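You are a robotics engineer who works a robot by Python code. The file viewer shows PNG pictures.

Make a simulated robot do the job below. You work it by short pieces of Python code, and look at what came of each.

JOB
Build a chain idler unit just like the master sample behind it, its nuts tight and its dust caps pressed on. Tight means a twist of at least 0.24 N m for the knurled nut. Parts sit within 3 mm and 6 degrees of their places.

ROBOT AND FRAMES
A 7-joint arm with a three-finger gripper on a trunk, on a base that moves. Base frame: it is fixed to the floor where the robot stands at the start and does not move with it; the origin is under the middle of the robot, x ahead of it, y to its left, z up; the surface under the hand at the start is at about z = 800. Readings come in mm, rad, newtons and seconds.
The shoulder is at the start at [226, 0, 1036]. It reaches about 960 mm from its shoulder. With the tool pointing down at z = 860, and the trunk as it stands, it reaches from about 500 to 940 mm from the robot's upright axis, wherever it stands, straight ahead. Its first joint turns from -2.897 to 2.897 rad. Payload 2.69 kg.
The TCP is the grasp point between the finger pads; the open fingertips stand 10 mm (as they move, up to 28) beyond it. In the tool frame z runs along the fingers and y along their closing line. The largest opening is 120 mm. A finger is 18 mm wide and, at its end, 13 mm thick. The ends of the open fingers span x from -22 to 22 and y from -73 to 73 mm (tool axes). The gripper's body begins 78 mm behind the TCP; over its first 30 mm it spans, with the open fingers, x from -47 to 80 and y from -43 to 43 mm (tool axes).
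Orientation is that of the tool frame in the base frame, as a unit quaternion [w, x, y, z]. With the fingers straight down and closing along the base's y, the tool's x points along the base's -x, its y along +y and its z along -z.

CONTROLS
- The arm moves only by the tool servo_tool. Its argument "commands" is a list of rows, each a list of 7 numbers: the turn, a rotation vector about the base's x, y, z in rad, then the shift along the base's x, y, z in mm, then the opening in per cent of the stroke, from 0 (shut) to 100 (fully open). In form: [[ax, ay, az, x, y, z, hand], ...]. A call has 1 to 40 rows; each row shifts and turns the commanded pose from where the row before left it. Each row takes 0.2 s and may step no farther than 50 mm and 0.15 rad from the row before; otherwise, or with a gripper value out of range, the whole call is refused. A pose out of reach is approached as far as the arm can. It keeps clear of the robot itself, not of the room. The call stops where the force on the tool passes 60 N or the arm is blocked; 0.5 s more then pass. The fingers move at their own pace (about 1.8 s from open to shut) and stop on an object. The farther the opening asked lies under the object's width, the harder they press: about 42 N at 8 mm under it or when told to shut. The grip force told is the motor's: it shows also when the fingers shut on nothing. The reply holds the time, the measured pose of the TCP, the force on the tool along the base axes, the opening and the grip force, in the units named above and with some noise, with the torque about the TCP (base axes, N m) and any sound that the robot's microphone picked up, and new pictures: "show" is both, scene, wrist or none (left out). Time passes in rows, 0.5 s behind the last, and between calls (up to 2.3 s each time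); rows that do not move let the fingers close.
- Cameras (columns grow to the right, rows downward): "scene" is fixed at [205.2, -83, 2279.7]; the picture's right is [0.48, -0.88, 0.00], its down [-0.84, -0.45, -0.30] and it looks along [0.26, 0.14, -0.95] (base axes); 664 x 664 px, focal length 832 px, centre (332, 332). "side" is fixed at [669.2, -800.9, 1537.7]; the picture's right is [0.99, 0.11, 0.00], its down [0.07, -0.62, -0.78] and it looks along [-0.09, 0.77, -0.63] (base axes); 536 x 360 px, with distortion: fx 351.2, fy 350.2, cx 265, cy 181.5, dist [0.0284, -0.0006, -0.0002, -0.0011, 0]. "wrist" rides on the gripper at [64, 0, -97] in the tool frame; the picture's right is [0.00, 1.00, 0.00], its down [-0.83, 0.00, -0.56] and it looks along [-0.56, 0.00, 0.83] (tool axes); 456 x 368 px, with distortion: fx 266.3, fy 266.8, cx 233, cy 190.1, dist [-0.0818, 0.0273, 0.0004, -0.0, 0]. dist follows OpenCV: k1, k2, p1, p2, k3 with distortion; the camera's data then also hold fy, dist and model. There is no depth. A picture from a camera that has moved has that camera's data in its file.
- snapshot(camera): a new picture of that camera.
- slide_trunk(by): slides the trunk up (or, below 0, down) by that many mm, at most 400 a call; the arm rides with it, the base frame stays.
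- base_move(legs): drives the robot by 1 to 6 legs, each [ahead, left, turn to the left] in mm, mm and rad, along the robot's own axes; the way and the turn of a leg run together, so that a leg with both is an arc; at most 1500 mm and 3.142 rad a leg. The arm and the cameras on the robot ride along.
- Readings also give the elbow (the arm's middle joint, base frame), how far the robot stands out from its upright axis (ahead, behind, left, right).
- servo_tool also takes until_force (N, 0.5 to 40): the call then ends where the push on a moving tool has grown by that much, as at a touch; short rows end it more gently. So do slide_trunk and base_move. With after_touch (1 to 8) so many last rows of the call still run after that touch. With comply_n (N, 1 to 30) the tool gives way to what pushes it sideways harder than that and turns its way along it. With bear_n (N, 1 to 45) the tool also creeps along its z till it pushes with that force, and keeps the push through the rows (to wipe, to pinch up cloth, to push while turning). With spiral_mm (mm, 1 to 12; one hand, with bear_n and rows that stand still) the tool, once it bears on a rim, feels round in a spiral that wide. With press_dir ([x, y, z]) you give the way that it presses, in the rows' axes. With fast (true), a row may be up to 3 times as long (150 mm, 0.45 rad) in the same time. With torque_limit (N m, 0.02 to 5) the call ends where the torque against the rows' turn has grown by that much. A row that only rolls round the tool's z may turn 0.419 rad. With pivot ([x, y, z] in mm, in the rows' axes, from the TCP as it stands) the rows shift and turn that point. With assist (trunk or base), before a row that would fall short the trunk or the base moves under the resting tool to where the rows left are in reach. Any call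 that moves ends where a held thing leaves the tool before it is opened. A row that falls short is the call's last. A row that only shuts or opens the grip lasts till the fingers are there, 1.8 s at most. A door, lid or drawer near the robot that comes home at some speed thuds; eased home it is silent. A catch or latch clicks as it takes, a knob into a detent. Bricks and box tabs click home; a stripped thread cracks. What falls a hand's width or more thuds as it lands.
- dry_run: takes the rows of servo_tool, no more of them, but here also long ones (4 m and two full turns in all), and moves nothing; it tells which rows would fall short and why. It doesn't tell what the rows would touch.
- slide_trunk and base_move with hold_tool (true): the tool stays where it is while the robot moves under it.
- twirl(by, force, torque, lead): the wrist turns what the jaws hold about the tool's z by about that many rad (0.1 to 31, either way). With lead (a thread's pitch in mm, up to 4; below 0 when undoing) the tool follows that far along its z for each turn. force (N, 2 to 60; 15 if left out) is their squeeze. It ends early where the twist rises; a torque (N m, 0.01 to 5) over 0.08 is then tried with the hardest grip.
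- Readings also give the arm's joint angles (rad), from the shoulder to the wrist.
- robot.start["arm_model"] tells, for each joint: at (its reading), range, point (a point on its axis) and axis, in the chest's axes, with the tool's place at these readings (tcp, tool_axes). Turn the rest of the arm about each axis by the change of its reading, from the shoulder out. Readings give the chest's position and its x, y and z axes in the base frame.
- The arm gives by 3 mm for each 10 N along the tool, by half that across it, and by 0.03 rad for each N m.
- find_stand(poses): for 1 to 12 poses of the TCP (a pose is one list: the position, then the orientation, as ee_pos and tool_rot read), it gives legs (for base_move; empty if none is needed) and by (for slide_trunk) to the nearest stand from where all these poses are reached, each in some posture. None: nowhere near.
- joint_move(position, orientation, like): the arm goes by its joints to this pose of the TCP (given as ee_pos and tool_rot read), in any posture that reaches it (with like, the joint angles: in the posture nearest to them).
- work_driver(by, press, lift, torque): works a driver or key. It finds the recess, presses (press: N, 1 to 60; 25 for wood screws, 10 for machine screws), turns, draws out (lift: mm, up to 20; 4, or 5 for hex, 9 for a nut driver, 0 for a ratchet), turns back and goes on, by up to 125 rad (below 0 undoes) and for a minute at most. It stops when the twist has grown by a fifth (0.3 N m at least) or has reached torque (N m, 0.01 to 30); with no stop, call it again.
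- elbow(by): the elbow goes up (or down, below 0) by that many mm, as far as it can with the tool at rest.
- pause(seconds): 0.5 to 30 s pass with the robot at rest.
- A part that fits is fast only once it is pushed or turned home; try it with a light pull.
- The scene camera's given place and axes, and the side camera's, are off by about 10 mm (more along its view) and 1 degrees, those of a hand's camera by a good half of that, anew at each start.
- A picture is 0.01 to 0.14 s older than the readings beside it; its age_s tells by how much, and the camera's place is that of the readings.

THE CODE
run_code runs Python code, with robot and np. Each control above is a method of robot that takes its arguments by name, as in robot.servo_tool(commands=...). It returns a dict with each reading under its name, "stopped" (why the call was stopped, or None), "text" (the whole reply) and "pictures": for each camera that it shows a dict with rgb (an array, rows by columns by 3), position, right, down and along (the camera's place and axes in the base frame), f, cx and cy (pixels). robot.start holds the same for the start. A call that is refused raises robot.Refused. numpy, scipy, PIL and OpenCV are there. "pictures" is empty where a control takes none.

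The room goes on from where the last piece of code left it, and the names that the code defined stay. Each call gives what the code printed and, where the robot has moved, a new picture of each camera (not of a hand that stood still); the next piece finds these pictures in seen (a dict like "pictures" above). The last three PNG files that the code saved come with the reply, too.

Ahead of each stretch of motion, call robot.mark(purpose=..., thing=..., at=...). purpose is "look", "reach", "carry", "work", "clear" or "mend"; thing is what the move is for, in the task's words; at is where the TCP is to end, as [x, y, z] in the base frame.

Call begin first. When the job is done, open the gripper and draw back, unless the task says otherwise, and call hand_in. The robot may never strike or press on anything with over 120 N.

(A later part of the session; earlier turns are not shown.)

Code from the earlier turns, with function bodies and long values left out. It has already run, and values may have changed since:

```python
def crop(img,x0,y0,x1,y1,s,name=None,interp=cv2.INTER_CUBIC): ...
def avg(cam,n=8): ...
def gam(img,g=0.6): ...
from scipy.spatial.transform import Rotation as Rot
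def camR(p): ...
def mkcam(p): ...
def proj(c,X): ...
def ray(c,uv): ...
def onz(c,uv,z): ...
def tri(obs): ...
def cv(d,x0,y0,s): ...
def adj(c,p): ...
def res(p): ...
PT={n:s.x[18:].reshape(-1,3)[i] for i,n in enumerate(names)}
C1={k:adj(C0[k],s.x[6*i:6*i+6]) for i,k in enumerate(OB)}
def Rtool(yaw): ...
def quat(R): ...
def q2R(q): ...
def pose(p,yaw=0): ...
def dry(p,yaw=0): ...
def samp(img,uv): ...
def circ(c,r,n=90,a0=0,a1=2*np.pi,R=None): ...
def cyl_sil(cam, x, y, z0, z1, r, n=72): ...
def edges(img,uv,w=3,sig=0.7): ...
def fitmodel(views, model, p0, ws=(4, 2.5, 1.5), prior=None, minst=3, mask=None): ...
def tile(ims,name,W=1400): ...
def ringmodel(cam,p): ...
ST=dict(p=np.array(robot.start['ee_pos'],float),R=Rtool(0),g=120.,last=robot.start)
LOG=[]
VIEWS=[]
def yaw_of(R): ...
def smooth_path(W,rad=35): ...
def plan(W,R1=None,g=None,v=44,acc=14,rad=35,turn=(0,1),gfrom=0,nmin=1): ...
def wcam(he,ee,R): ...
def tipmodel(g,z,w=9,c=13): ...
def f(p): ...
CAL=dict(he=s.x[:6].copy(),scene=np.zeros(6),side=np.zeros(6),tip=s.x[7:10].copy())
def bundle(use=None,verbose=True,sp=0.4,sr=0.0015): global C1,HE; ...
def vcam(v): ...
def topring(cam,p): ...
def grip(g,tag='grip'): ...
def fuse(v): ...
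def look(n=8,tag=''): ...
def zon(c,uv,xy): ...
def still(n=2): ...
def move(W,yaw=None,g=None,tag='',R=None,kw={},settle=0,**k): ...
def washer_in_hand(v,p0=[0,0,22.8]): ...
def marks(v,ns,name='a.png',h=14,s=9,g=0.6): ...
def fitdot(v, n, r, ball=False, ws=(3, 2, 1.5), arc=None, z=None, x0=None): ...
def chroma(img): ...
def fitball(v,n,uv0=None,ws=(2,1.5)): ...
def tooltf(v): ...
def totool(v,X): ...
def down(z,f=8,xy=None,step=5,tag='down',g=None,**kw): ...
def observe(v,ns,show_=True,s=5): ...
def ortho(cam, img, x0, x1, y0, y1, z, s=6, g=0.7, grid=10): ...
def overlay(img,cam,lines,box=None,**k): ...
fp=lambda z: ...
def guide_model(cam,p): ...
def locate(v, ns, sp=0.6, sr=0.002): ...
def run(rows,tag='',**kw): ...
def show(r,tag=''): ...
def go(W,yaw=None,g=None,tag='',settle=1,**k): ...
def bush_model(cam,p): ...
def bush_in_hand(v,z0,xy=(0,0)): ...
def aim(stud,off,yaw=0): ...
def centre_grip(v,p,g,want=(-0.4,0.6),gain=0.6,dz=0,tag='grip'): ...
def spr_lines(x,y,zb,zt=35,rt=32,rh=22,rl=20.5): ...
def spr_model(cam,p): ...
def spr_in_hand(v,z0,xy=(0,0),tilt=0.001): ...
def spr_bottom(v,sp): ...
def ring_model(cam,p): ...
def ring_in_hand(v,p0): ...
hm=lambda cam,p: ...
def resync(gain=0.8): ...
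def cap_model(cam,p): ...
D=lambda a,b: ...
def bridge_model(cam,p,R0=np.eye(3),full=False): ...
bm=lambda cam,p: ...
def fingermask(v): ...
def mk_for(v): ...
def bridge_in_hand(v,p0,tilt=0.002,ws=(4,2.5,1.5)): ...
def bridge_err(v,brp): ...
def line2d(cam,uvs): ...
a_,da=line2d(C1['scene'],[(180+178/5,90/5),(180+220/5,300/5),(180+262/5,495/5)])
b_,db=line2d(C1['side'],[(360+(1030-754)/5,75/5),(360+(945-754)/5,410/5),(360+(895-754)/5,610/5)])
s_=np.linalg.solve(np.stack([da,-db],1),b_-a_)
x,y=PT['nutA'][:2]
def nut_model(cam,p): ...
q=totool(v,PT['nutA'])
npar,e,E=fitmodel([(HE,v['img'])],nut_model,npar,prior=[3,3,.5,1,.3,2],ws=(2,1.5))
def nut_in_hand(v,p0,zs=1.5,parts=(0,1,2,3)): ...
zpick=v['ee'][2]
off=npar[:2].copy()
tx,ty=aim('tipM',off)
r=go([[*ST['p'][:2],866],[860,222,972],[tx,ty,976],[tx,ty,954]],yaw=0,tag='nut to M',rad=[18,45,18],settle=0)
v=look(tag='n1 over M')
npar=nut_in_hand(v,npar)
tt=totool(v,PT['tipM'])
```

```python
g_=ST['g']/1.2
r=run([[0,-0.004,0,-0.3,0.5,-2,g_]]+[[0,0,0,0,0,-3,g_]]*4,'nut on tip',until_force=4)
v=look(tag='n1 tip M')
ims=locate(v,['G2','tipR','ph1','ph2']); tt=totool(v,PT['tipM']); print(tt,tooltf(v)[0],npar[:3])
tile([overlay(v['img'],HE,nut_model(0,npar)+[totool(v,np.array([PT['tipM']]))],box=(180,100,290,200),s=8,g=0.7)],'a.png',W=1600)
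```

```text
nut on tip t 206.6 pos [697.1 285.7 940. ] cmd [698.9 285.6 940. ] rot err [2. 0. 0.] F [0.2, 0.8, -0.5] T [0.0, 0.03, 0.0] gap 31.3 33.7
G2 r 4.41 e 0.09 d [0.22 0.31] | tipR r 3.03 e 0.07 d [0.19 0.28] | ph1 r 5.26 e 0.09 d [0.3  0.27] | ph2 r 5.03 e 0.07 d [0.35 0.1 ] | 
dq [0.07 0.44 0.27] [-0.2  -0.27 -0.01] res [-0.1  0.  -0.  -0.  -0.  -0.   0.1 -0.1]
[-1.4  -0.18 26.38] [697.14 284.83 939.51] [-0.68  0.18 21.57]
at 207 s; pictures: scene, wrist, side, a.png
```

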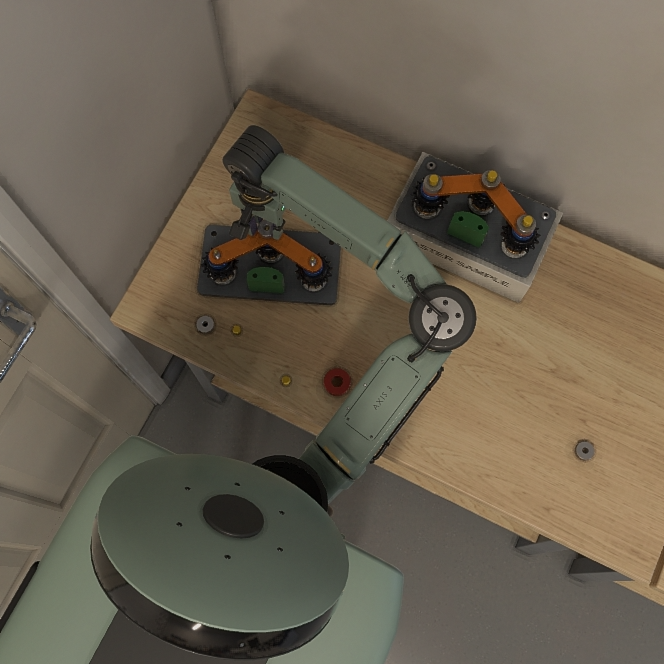

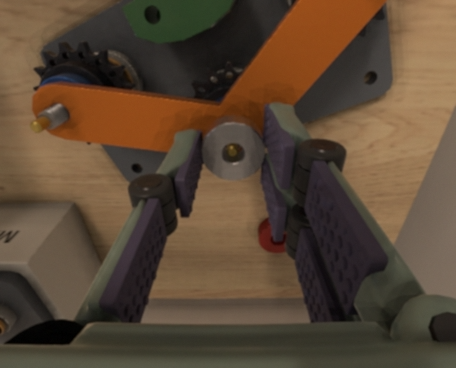

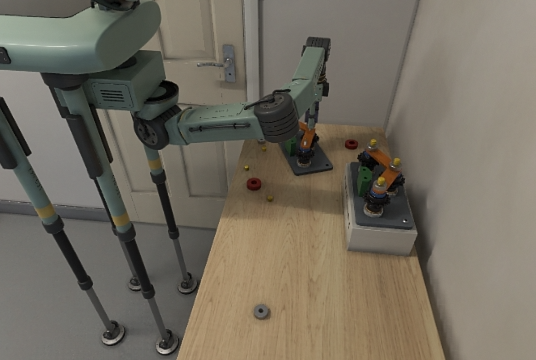

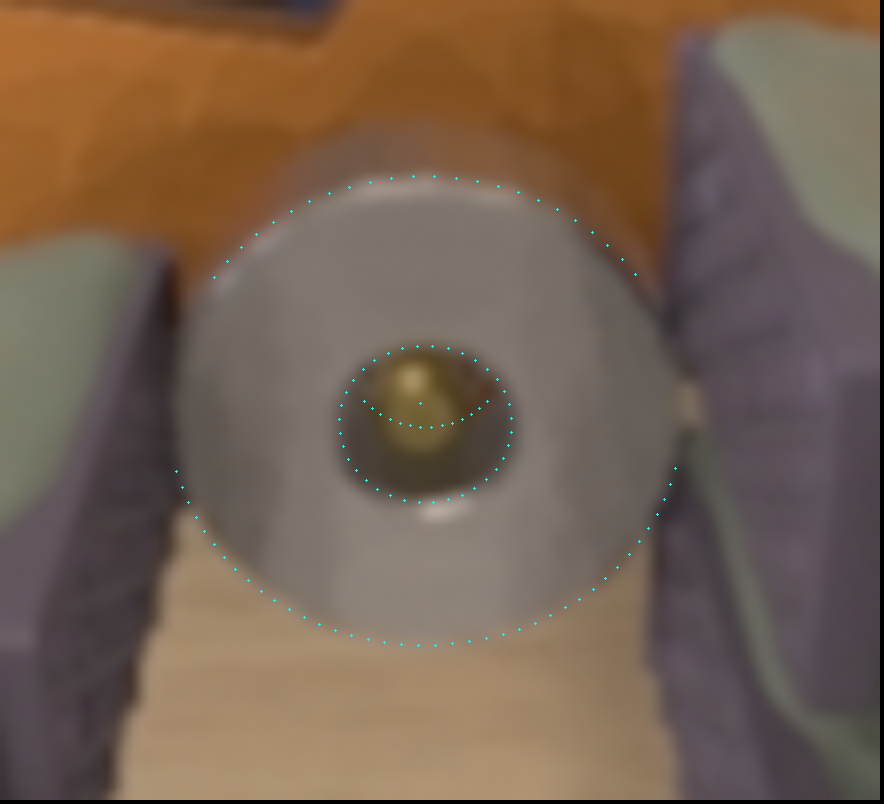

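```python
r=run([[0,0,0,1.0,-0.2,-0.5,g_]]+[[0,0,0,0,0,-1.5,g_]]*11,'nut down',until_force=4)
v=look(tag='n1 touch M'); npar=nut_in_hand(v,npar,parts=(1,2))
ims=locate(v,['G2','tipR','ph1','ph2']); tt=totool(v,PT['tipM']); print(tt,tooltf(v)[0],'nut top z',tooltf(v)[0][2]-npar[2]); print(r['text'])
tile([overlay(v['img'],HE,nut_model(0,npar)+[totool(v,np.array([PT['tipM']]))],box=(180,100,290,200),s=8,g=0.7)],'a.png',W=1600)
```

```text
nut down t 208.7 pos [697.8 284.6 932.8] cmd [699.9 285.4 932.8] rot err [-0.  2. -0.] F [-0.4, 0.7, 0.7] T [-0.05, 0.0, -0.02] gap 31.3 34.2
    ["stopped in row 8: the force on the tool changed by as much as was asked; the commanded pose now lies on the row's line, as far along as the tool got"]
nut [-0.32  0.28 21.27] 0.17
G2 r 4.4 e 0.09 d [0.24 0.15] | tipR r 3.0 e 0.07 d [0.07 0.3 ] | ph1 r 5.25 e 0.1 d [ 0.27 -0.25] | ph2 r 4.94 e 0.09 d [-0.11  0.02] | 
dq [0.24 0.01 0.65] [-0.25 -0.01  0.35] res [-0.1 -0.  -0.  -0.   0.1 -0.   0.1  0.1]
[-0.93  0.32 20.33] [697.65 284.39 933.47] nut top z 912.1967822770041
time: 208.7
ee_pos: [697.8, 284.6, 932.8]
tool_rot: [0.001, 0.0, 1.0, 0.0]
force: [-0.4, 0.7, 0.7]
ft_torque: [-0.05, 0.0, -0.02]
finger_gap: 31.3
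finger_force: 34.2
joint angles: [0.353, 1.82, -1.429, 1.738, -1.3, 1.662, -1.728]
elbow: [608.0, -63.3, 1127.5]
joints allow a turn about the tool's z of: [4.887, -1.222]
trunk travel left (down, up): [-609.0, 4.0]
robot x, y, heading: [45.5, 23.1, -0.004]
stands out: [700.0, 306.0, 306.0, 306.0]
chest position: [169.6, 25.6, 1032.7]
chest axes: [[1.0, -0.0019, 0.0], [0.0019, 1.0, 0.0], [0.0, 0.0, 1.0]]
stopped in row 8: the force on the tool changed by as much as was asked; the commanded pose now lies on the row's line, as far along as the tool got
at 209 s; pictures: scene, wrist, side, a.png
```

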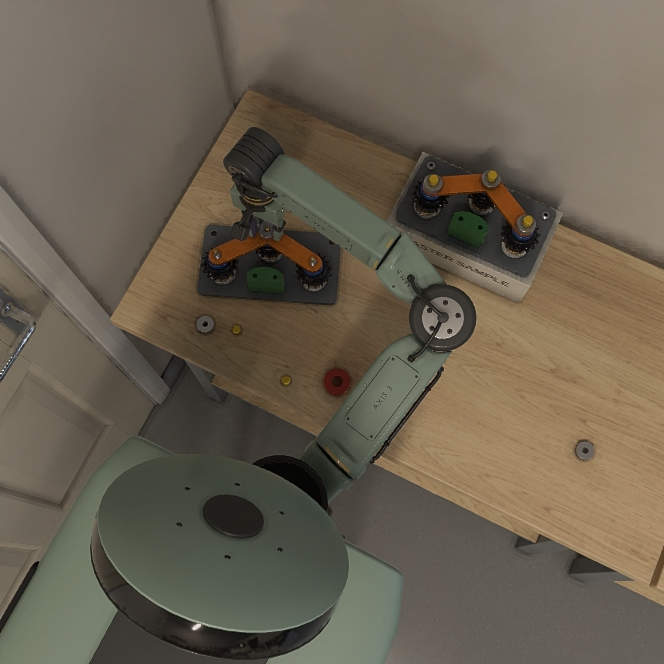

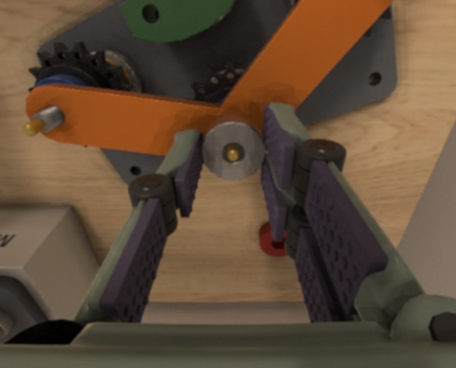

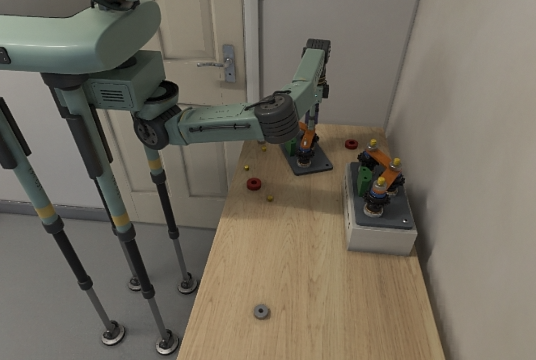

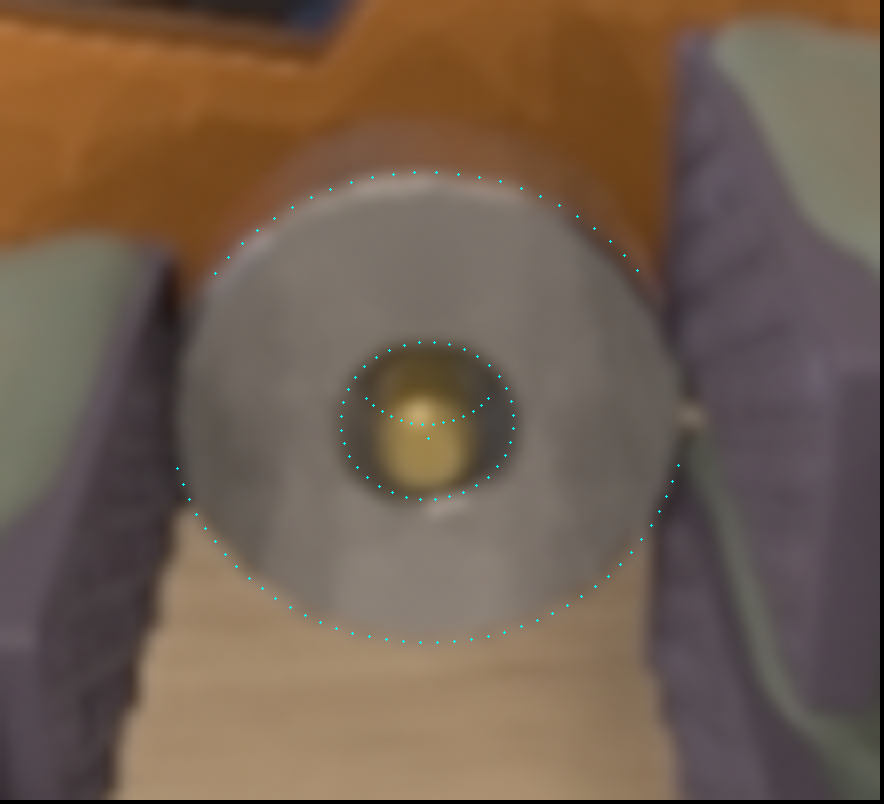

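```python
robot.mark(purpose='work',thing='knurled nut',at=[698.6,284.7,923.5])
r=run([[0,0,0,0.5,0.1,-0.3,g_]],'centre')
def twirl(**k):
    r=robot.twirl(**k); ST['last']=r; ST['p']=np.array(r['ee_pos'],float); ST['R']=q2R(r['tool_rot']); ST['g']=r['finger_gap']; LOG.append(('twirl',r)); print(r['text']); return r
r=twirl(by=12.6,force=15,lead=1.5)
v=look(tag='n1 twirl1')
q=totool(v,[*PT['tipM'][:2],909]); npar=nut_in_hand(v,q,parts=(1,2),zs=3); print('nut top z',v['ee'][2]-npar[2])
tile([overlay(v['img'],HE,nut_model(0,npar)+[totool(v,np.array([PT[n] for n in PT]))],box=(0,0,456,368),s=3,g=0.7)],'a.png',W=1600)
```

```text
centre t 209.1 pos [697.8 284.6 932.8] cmd [700.4 285.5 932.5] rot err [-0.  2. -0.] F [-2.9, 1.8, 2.9] T [-0.12, 0.08, -0.05] gap 31.3 33.4
time: 247.7
ee_pos: [698.3, 285.6, 930.7]
tool_rot: [-0.002, 1.0, -0.02, 0.003]
force: [1.3, -0.2, 0.1]
mean force: [0.11, 0.09, -0.12]
ft_torque: [-0.01, 0.01, 0.01]
finger_gap: 46.8
finger_force: 0.0
joint angles: [0.367, 2.028, -1.607, 1.744, -1.129, 1.456, 1.382]
elbow: [582.8, -57.3, 1189.7]
trunk travel left (down, up): [-609.0, 4.0]
robot x, y, heading: [45.4, 23.0, -0.004]
stands out: [740.0, 306.0, 306.0, 306.0]
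chest position: [169.6, 25.6, 1032.3]
chest axes: [[1.0, -0.0019, 0.0], [0.0019, 1.0, 0.0], [0.0, 0.0, 1.0]]
fingers rolled: 12.601
strokes: 5
nut [-1.21  0.38 23.06] 0.2
nut top z 907.3038337310802
at 248 s; pictures: scene, wrist, side, a.png
```

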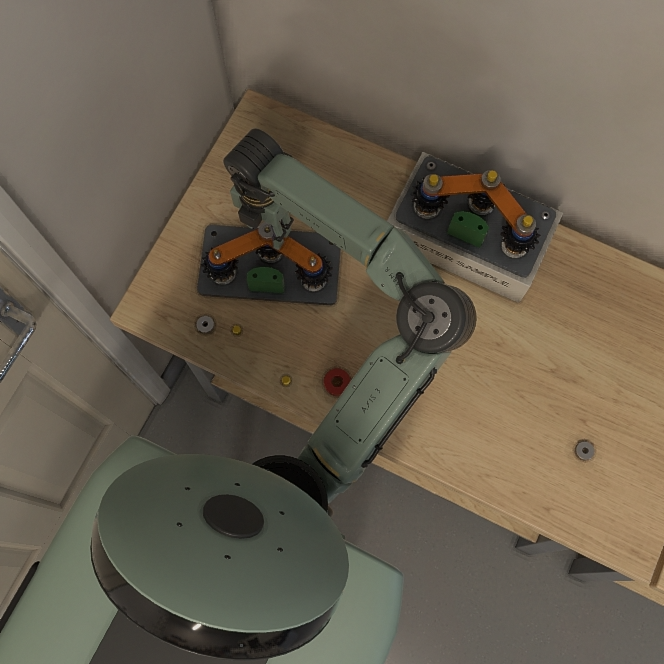

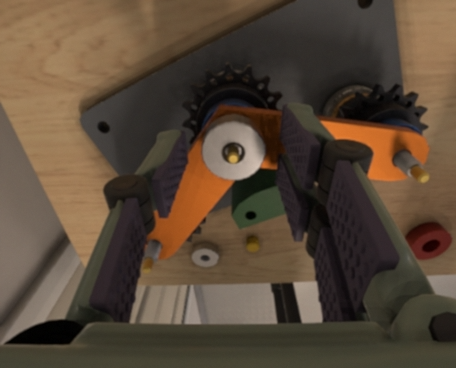

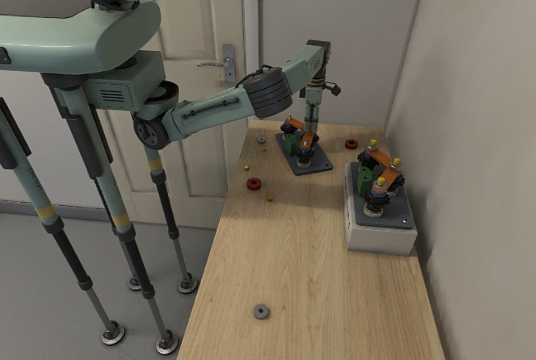

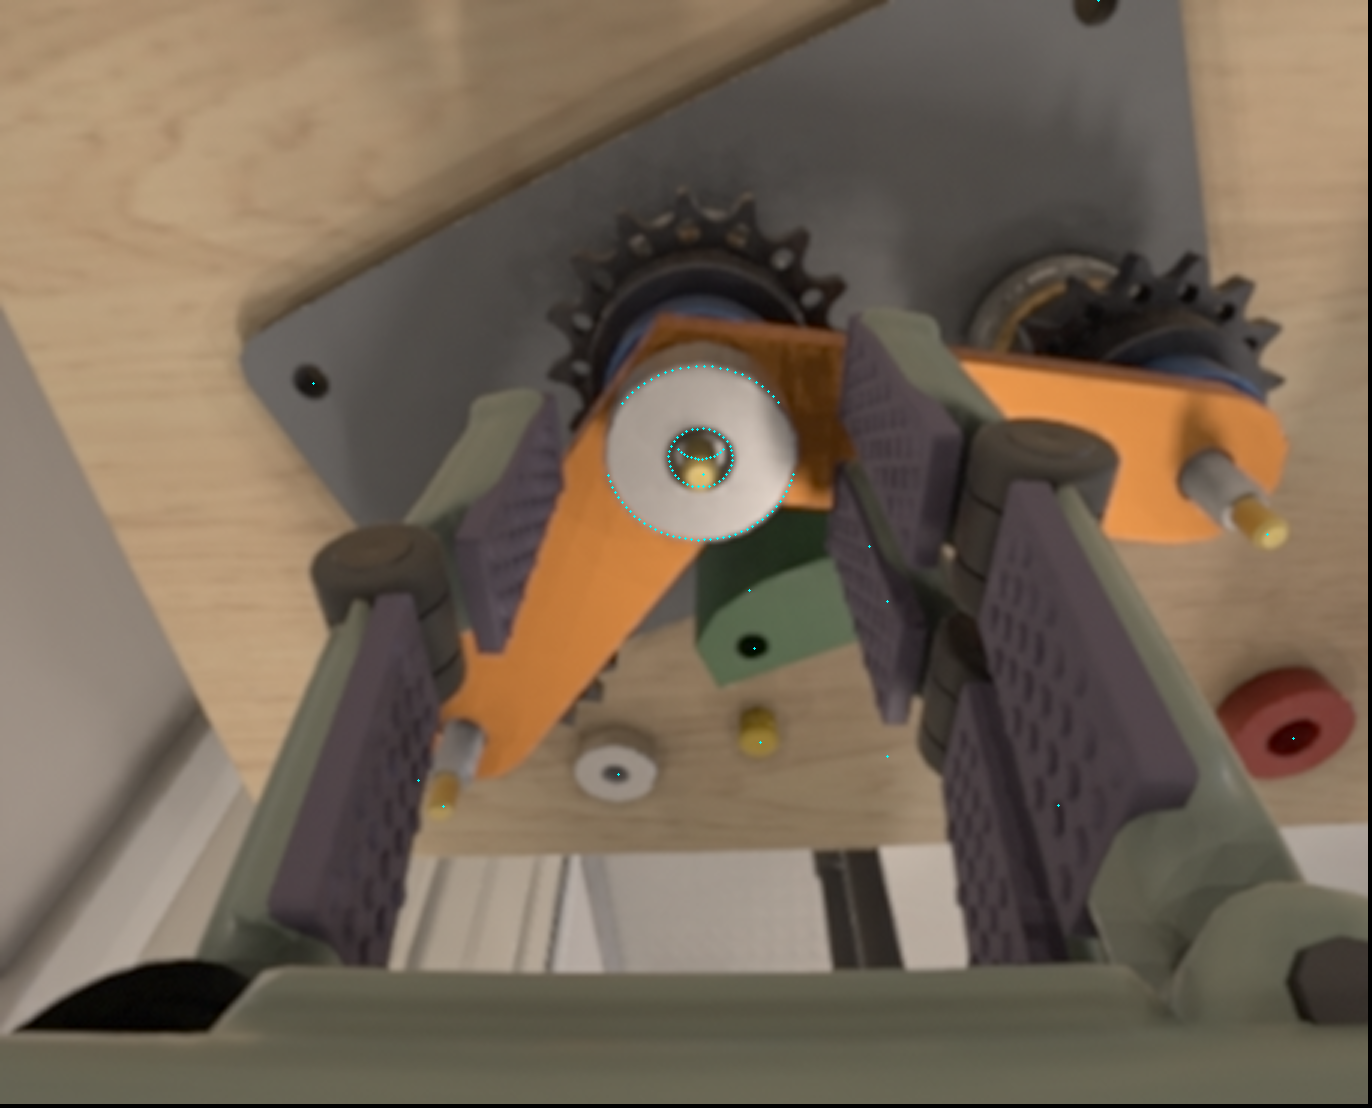

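```python
ims=observe(v,['tipR','tipM','tipL','G1','ph1','nutB','red2'])
for u in VIEWS:
    if u['tag'] in ('bridge seated','bridge tips'): u['obs'].pop('tipM',None)
bundle(verbose=False); print(HE['t'],CAL['he'][:3]*1000,[PT[n] for n in ('tipL','tipM','tipR')])
def nut_z(v,stud,z0):
    c=vcam(v); t,Rm=tooltf(v); ya=yaw_of(Rm)
    def m(cam,p):
        C=np.array([p[0],p[1],p[2]]); return [circ(C,15.95,40,ya-np.pi*.45,ya+np.pi*.45),circ(C,15.95,24,ya+np.pi*.7,ya+np.pi*1.3)]
    mk=lambda cam,L,uv:(np.abs(totool(v,L)[:,1])<14)*1.
    p,e,E=fitmodel([(c,v['img'])],m,[*PT[stud][:2],z0],prior=[.05,.05,5],ws=(3,2,1.5),mask=mk); print(v['tag'],'nut',p,round(e,2),'tcp',t,'top in tool',round(t[2]-p[2],1)); return p,m(c,p)
for u in VIEWS[-2:]:
    p,L_=nut_z(u,'tipM',u['ee'][2]-22); ims.append(overlay(u['img'],vcam(u),L_,s=6))
print(totool(v,PT['tipM']))
tile(ims,'a.png')
```

```text
tipR r 3.05 e 0.1 d [ 0.14 -0.32] | tipM r 4.35 e 0.08 d [1.89 0.41] | tipL r 2.98 e 0.08 d [-0.05  0.63] | G1 r 4.03 e 0.04 d [0.59 0.58] | ph1 r 5.13 e 0.02 d [0.55 0.55] | nutB r 5.01 e 0.07 d [0.19 1.01] | red2 r 9.99 e 0.09 d [0.31 0.35] | 
[ 57.24   0.46 -98.07] [-0.95  3.78 -5.77] [array([620.84, 345.24, 913.27]), array([698.83, 284.82, 912.92]), array([683.55, 187.22, 913.17])]
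n1 touch M nut [698.12 284.77 912.08] 0.19 tcp [697.71 284.37 933.41] top in tool 21.3
n1 twirl1 nut [697.89 284.82 906.61] 0.2 tcp [699.15 285.07 930.  ] top in tool 23.4
[-0.41  0.34 17.08]
at 248 s; pictures: a.png
```

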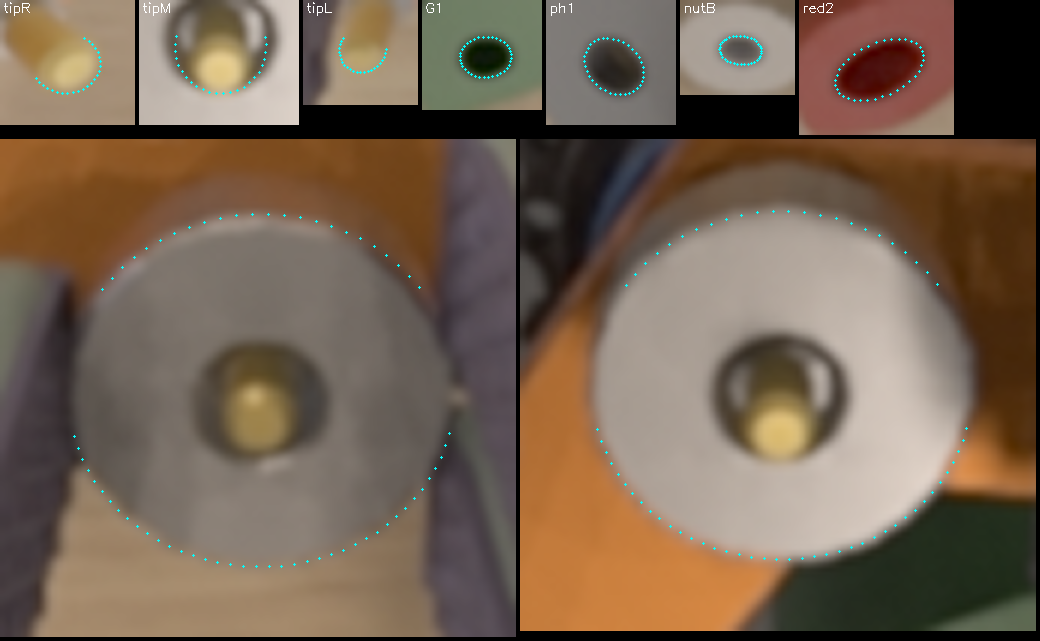

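```python
v['obs'].pop('tipM'); bundle(verbose=False); print(HE['t'],[PT[n] for n in ('tipL','tipM','tipR')])
def nut_z(v,stud,z0):
    c=vcam(v); t,Rm=tooltf(v); ya=yaw_of(Rm)
    def m(cam,p):
        C=np.array([*PT[stud][:2],p[0]]); return [circ(C,15.95,40,ya-np.pi*.45,ya+np.pi*.45),circ(C,15.95,24,ya+np.pi*.7,ya+np.pi*1.3)]
    mk=lambda cam,L,uv:(np.abs(totool(v,L)[:,1])<14)*1.
    p,e,E=fitmodel([(c,v['img'])],m,[z0],ws=(3,2,1.5),mask=mk); print(v['tag'],'nut top z',p,round(e,2),'tcp',t,'top in tool',round(t[2]-p[0],1)); return p[0],m(c,p)
for u in VIEWS[-2:]: nut_z(u,'tipM',u['ee'][2]-22)
print(totool(v,PT['tipM']))
r=run([[0,0,0,0,0,-1.0,ST['g']/1.2]],'follow')
r=twirl(by=25,force=15,lead=2.0,torque=0.4)
v=look(tag='n1 twirl2')
tile([overlay(v['img'],vcam(v),[np.array([PT[n] for n in PT])],box=(0,0,456,368),s=3,g=0.7)],'a.png',W=1600)
```

```text
[ 57.26   0.44 -98.06] [array([620.88, 345.29, 913.24]), array([698.69, 284.74, 913.07]), array([683.55, 187.21, 913.16])]
n1 touch M nut top z [910.93] 0.34 tcp [697.71 284.37 933.41] top in tool 22.5
n1 twirl1 nut top z [907.7] 0.21 tcp [699.35 285.17 929.97] top in tool 22.3
[-0.73  0.53 16.89]
follow t 248.4 pos [697.5 285.  929.1] cmd [698.3 285.6 929.7] rot err [0. 0. 0.] F [0.3, 0.2, -0.1] T [-0.01, -0.03, 0.0] gap 46.8 0.1
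time: 324.4
ee_pos: [698.9, 283.6, 924.8]
tool_rot: [0.004, 1.0, 0.005, 0.006]
force: [-0.3, -0.8, -0.2]
mean force: [-0.08, 0.24, -0.11]
ft_torque: [0.01, 0.0, 0.02]
finger_gap: 46.0
finger_force: 0.1
joint angles: [0.358, 2.032, -1.623, 1.745, -1.136, 1.452, 1.337]
elbow: [583.0, -57.7, 1187.5]
trunk travel left (down, up): [-608.0, 5.0]
robot x, y, heading: [45.4, 23.0, -0.004]
stands out: [740.0, 306.0, 307.0, 306.0]
chest position: [170.5, 23.7, 1030.7]
chest axes: [[1.0, -0.0019, 0.0], [0.0019, 1.0, 0.0], [0.0, 0.0, 1.0]]
fingers rolled: 19.199
strokes: 8
stopped: the twist at the wrist rose to the torque asked for
at 324 s; pictures: scene, wrist, side, a.png
```

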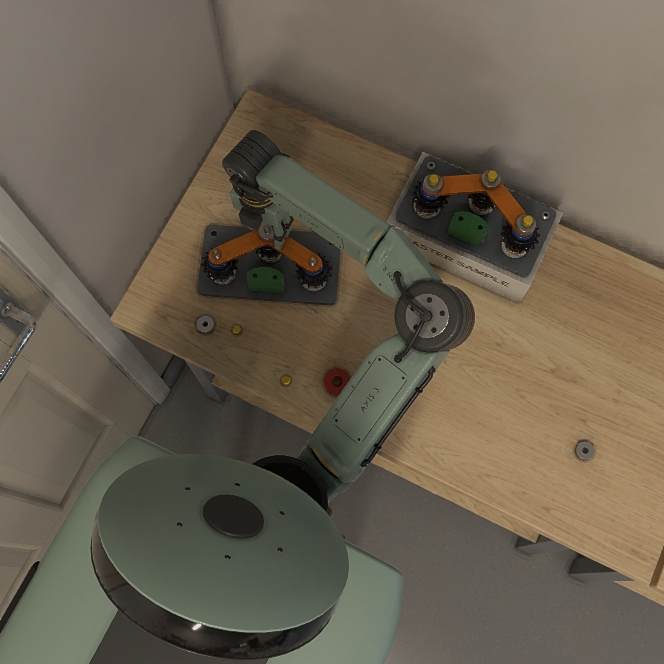

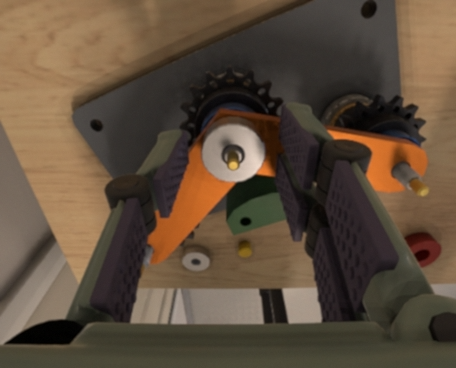

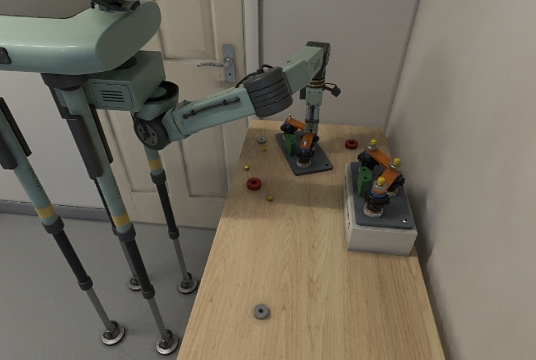

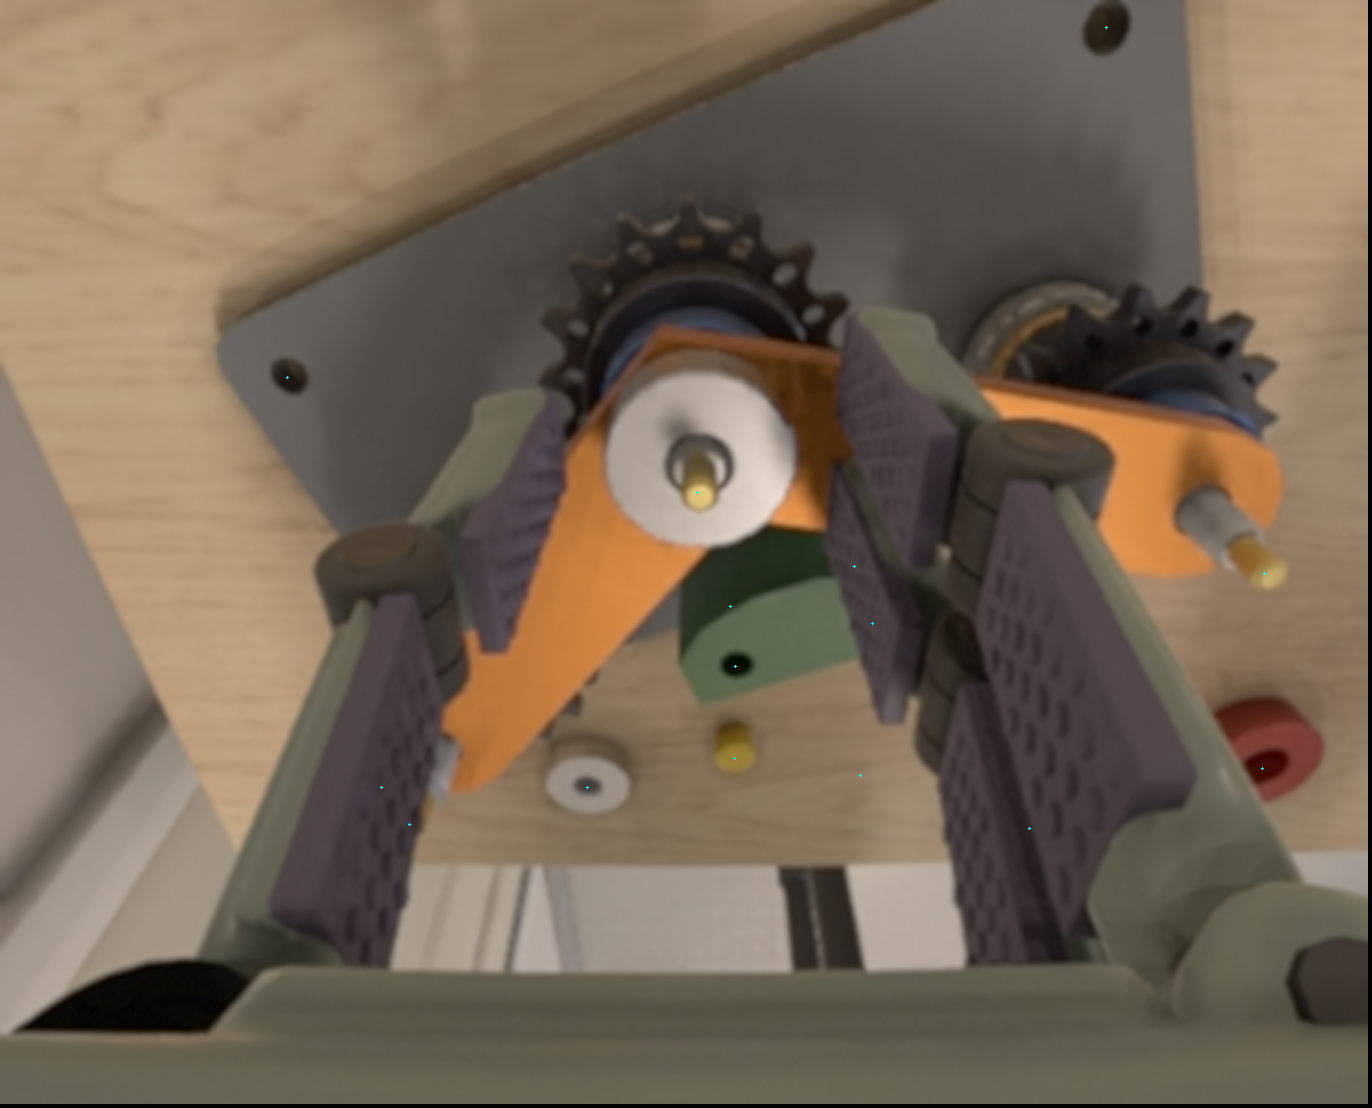

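```python
ims=locate(v,['tipR','G1','ph1','ph2','nutB'])
z,L_=nut_z(v,'tipM',903)
# bridge top height from its edges (both arms), all views since it was laid
def bridge_world(cam,p):
    out=[]
    M_=PT['tipM'][:2]
    for n in ('tipL','tipR'):
        u=PT[n][:2]-M_; Ln=np.linalg.norm(u); u=u/Ln; nn=np.array([-u[1],u[0]])
        for sd in (1,-1):
            P=np.linspace(M_+25*u+sd*15.9*nn,M_+(Ln-5)*u+sd*15.9*nn,30)+p[1:3]
            facing=((cam['t'][:2]-P[15])@(sd*nn))>0
            if not facing: out.append(np.c_[P,np.full(30,p[0])])
    return out
us=[u for u in VIEWS if u['tag'] in('n1 over M','n1 tip M','n1 touch M','n1 twirl1','n1 twirl2','bridge released')]
p,e,E=fitmodel([(vcam(u),u['img']) for u in us],bridge_world,[891,0,0],prior=[5,.5,.5],ws=(3,2,1.5)); print('bridge top',p,e)
tile([overlay(v['img'],vcam(v),L_+bridge_world(vcam(v),p)+[circ([*PT['tipM'][:2],z-10.8],15.95,30,-1,1)],box=(140,90,440,280),s=4,g=0.8)],'a.png')
```

```text
tipR r 3.02 e 0.1 d [ 0.11 -0.43] | G1 r 4.03 e 0.01 d [ 0.44 -0.39] | ph1 r 5.13 e 0.09 d [ 0.27 -0.65] | ph2 r 5.31 e 0.02 d [-0.13  0.03] | nutB r 5.14 e 0.09 d [ 0.62 -0.29] | 
dq [-0.15 -0.07  0.57] [-0.04  0.45  0.28] res [-0.4 -0.1 -0.   0.2 -0.1  0.1  0.6 -0.2  0.1  0.2]
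n1 twirl2 nut top z [903.36] 0.7 tcp [699.89 285.1  924.75] top in tool 21.4
bridge top [892.3    0.55   0.03] 0.11167688561262998
at 324 s; pictures: a.png
```

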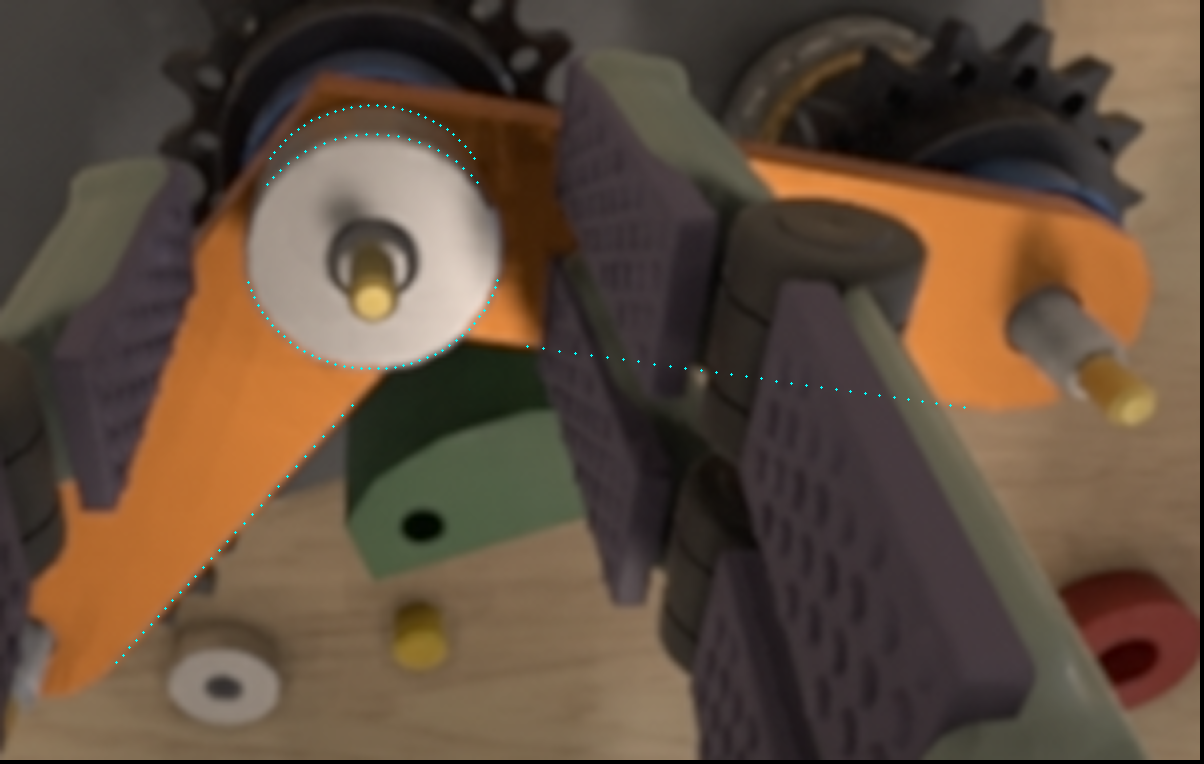

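```python
bundle(verbose=False)
ST['p']=v['ee'].copy()+[0.3,0.3,0]; ST['R']=v['R'].copy()
x,y=PT['nutB'][:2]; print(PT['nutB'],yaw_of(ST['R']))
robot.mark(purpose='reach',thing='knurled nut',at=[x,y,832])
r=go([[*ST['p'][:2],968],[x,y,962],[x,y,834]],yaw=-1.6,g=44,tag='to nutB',rad=[20,45],settle=1,turn=(0.05,0.8),gfrom=0.3)
print(r['joint angles'])
v=look(tag='nutB at'); q=totool(v,PT['nutB']); npar=nut_in_hand(v,q); print(q)
tile([overlay(v['img'],HE,nut_model(0,npar),box=(0,0,456,368),s=2,g=0.7)],'a.png')
```

```text
[517.23 326.84 810.2 ] -3.132612743138937
to nutB t 328.2 pos [517.3 326.8 834.9] cmd [517.2 326.8 834. ] rot err [-3.  0.  4.] F [-0.1, -0.9, 0.2] T [-0.04, 0.02, 0.06] gap 44.1 0.2
[0.215, 1.723, -1.532, 2.19, -1.422, 1.517, 0.426]
nut [ 0.57  0.07 24.76] 0.2
[ 0.12  0.03 24.64]
at 328 s; pictures: scene, wrist, side, a.png
```

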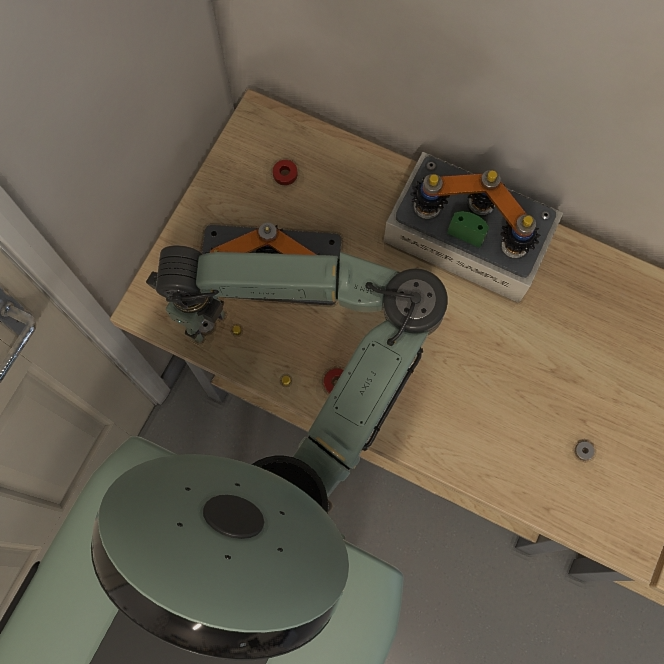

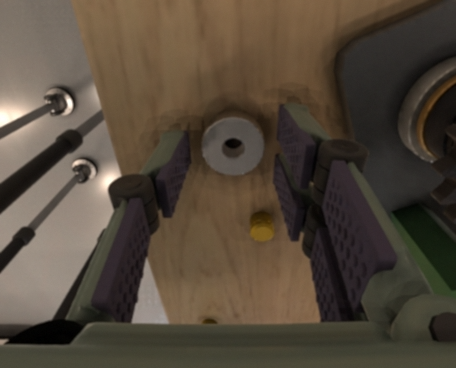

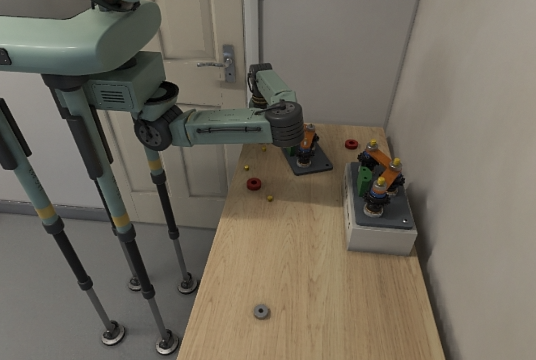

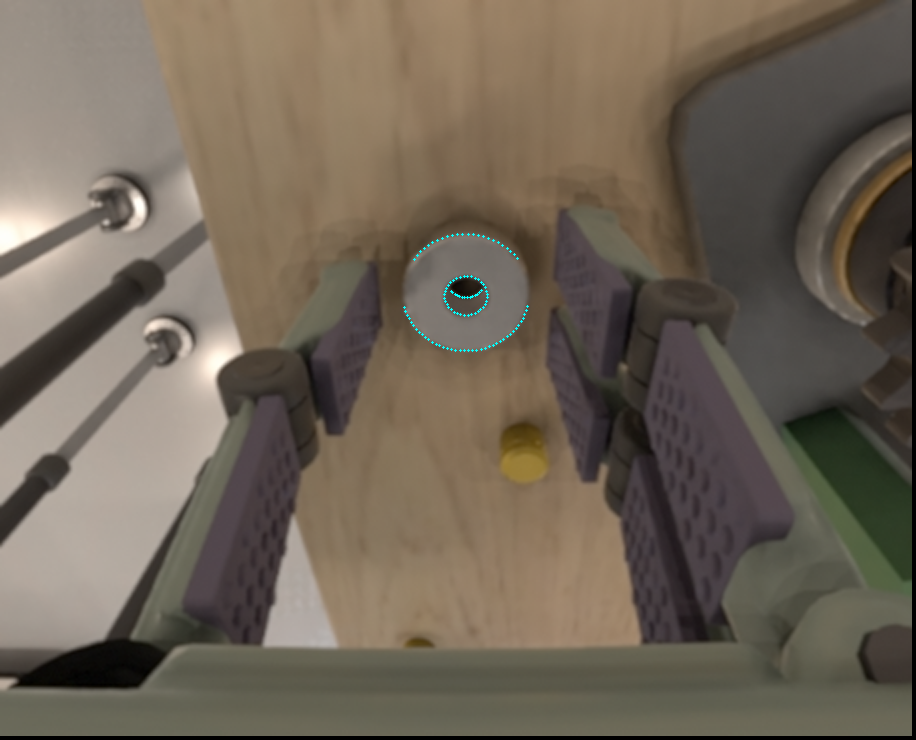

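```python
r=centre_grip(v,npar,22,want=(-0.1,0.3),gain=0.6,dz=-3.5)
v=look(tag='nutB gripped'); npar=nut_in_hand(v,[-0.1,0.3,v['ee'][2]-810.3]); zpick=v['ee'][2]; print(zpick)
assert 28<r['finger_gap']<33 and npar[2]<23.5
off=npar[:2].copy(); BIAS=np.array([0.3,0.3]); tx,ty=aim('tipL',off,-0.2)
robot.mark(purpose='carry',thing='knurled nut',at=[tx,ty,933])
r=go([[*ST['p'][:2],978],[tx,ty,978],[tx,ty,954]],yaw=-0.2,tag='nut to L',rad=[50,18],settle=0,turn=(0.1,0.85))
v=look(tag='n2 over L'); npar=nut_in_hand(v,npar)
tile([overlay(v['img'],HE,nut_model(0,npar)+[totool(v,np.array([PT[n] for n in PT]))],box=(0,0,456,368),s=3,g=0.7)],'a.png',W=1600)
```

```text
grip t 329.3 pos [516.3 326.1 832.2] cmd [517.1 327.2 830.5] rot err [-1. -1.  4.] F [-0.2, -1.2, 0.0] T [0.0, 0.02, 0.01] gap 31.2 34.2
nut [ 0.52  0.41 20.9 ] 0.3
831.4939312064378
nut to L t 333.2 pos [620.2 345.6 953.6] cmd [621.6 345.1 954. ] rot err [ 2. -2. -0.] F [0.9, 1.0, -1.9] T [0.01, 0.0, 0.01] gap 31.2 33.9
nut [ 0.55  0.42 20.78] 0.11
at 333 s; pictures: scene, wrist, side, a.png
```

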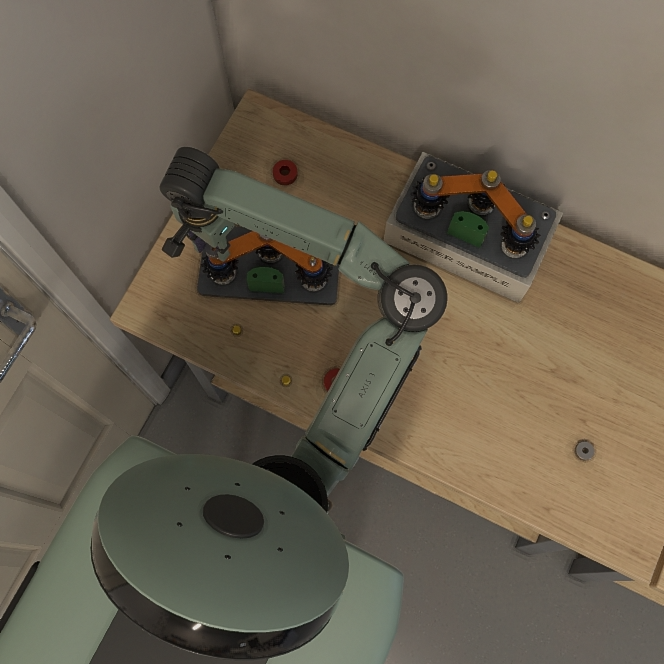

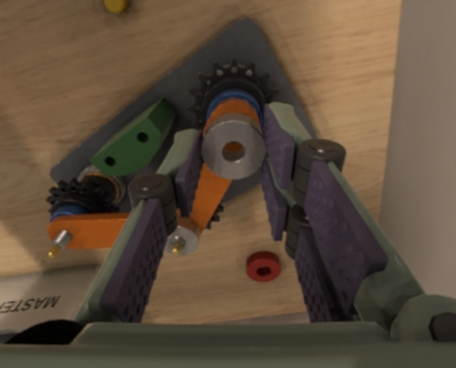

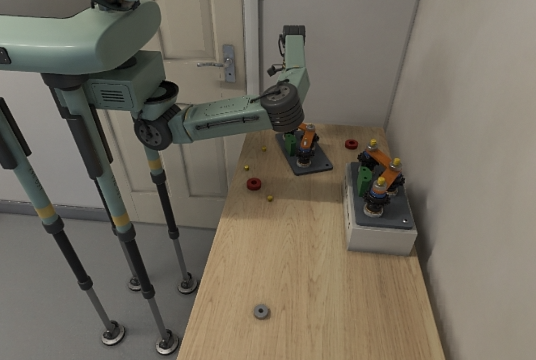

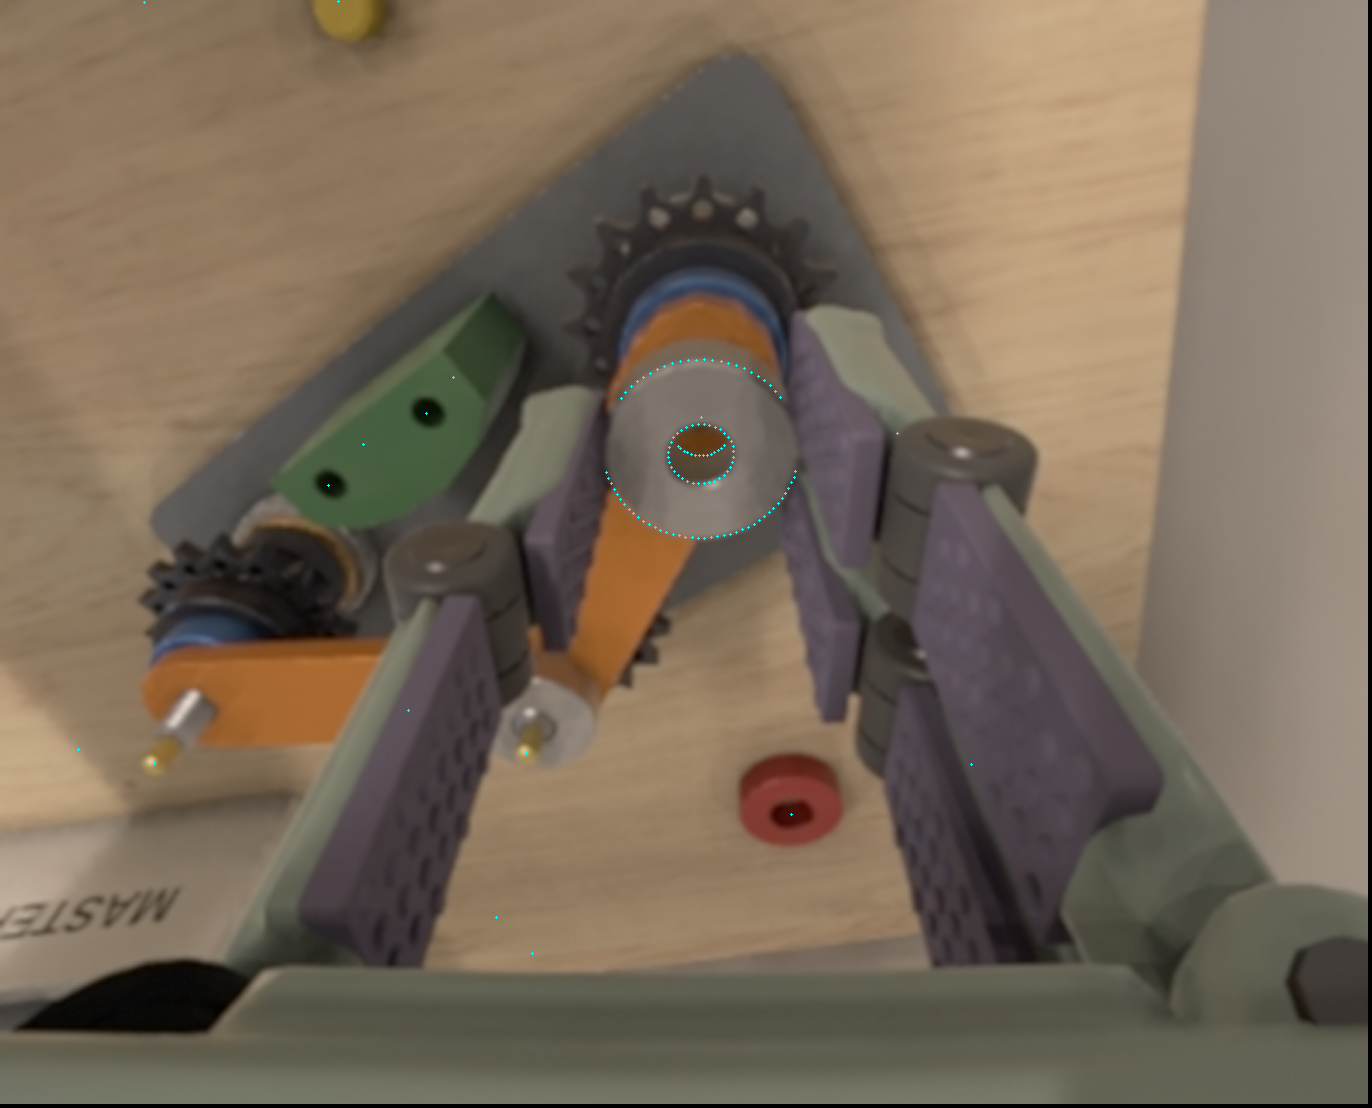

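```python
ims=locate(v,['G1','G2','tipR','tipM','red1']); tt=totool(v,PT['tipL']); print(tt,tooltf(v)[0])
d=v['R']@np.r_[tt[:2]-npar[:2],0]; print(d); assert np.linalg.norm(d)<2.2
g_=ST['g']/1.2
r=run([[0,0,0,d[0]*0.3,d[1]*0.3,-2,g_]]+[[0,0,0,0,0,-3,g_]]*4,'nut on tip',until_force=4)
v=look(tag='n2 tip L')
ims=locate(v,['G1','G2','tipR','tipM','red1']); tt=totool(v,PT['tipL']); print(tt,tooltf(v)[0],npar[:3])
d=v['R']@np.r_[tt[:2]-npar[:2]*0.7,0]; print(d); assert np.linalg.norm(d)<2
r=run([[0,0,0,d[0]*0.8,d[1]*0.8,-0.5,g_]]+[[0,0,0,0,0,-1.5,g_]]*8,'nut down',until_force=4)
v=look(tag='n2 touch L')
ims=locate(v,['G1','G2','tipR','tipM','red1']); tt=totool(v,PT['tipL']); print(tt,tooltf(v)[0],'nut top z',tooltf(v)[0][2]-npar[2])
tile([overlay(v['img'],HE,nut_model(0,npar)+[totool(v,np.array([PT['tipL']]))],box=(180,100,290,200),s=6,g=0.7)]+ims,'a.png',W=1600)
```

```text
G1 r 4.04 e 0.07 d [0.05 0.54] | G2 r 4.08 e 0.01 d [-0.04  0.68] | tipR r 3.22 e 0.16 d [-0.89  0.83] | tipM r 3.01 e 0.05 d [-1.05  0.53] | red1 r 9.77 e 0.1 d [0.18 0.33] | 
dq [-1.31  1.18  0.62] [ 0.01 -0.14  0.51] res [-0.1 -0.2 -0.2 -0.2  0.3  0.2  0.1  0.5 -0.1 -0.1]
[-1.15  0.66 40.72] [619.55 344.83 953.92]
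[ 1.71 -0.11  0.01]
nut on tip t 334.6 pos [622.1 345.1 939.1] cmd [622.1 345.  940. ] rot err [ 2. -2. -0.] F [0.7, -0.3, -1.6] T [-0.01, 0.01, 0.02] gap 31.2 34.2
G1 r 4.13 e 0.07 d [ 1.18 -0.79] | G2 r 4.11 e 0.02 d [ 1.21 -0.81] | tipR r 3.06 e 0.09 d [ 1.12 -1.43] | tipM r 2.98 e 0.02 d [ 1.07 -0.92] | red1 r 9.76 e 0.01 d [ 1.37 -0.48] | 
dq [0.28 0.72 0.02] [-0.8   0.6  -0.33] res [-0.1 -0.3 -0.2 -0.2  0.4  0.   0.2  0.2 -0.1  0.1]
[ 0.18 -0.67 26.17] [621.19 345.81 939.38] [ 0.55  0.42 20.78]
[ 0.01 -0.99 -0.  ]
nut down t 336.9 pos [620.9 345.  932. ] cmd [622.2 344.2 932. ] rot err [-0. -2. -0.] F [-0.4, 0.9, -0.5] T [0.0, -0.01, 0.04] gap 31.2 34.0
    ["stopped in row 9: the force on the tool changed by as much as was asked; the commanded pose now lies on the row's line, as far along as the tool got"]
G1 r 4.15 e 0.01 d [0.14 0.26] | G2 r 4.1 e 0.09 d [0.08 0.42] | tipR r 3.08 e 0.09 d [-0.85  1.07] | tipM r 2.96 e 0.03 d [-0.87  0.28] | red1 r 9.84 e 0.1 d [-0.79  0.13] | 
dq [-0.94  0.06  0.13] [-0.23  0.17  0.68] res [-0.1 -0.3 -0.1 -0.3  0.2  0.2  0.1  0.2 -0.1  0.1]
[ 0.16  0.36 19.4 ] [620.96 344.88 932.6 ] nut top z 911.8199215876806
at 337 s; pictures: scene, wrist, side, a.png
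```

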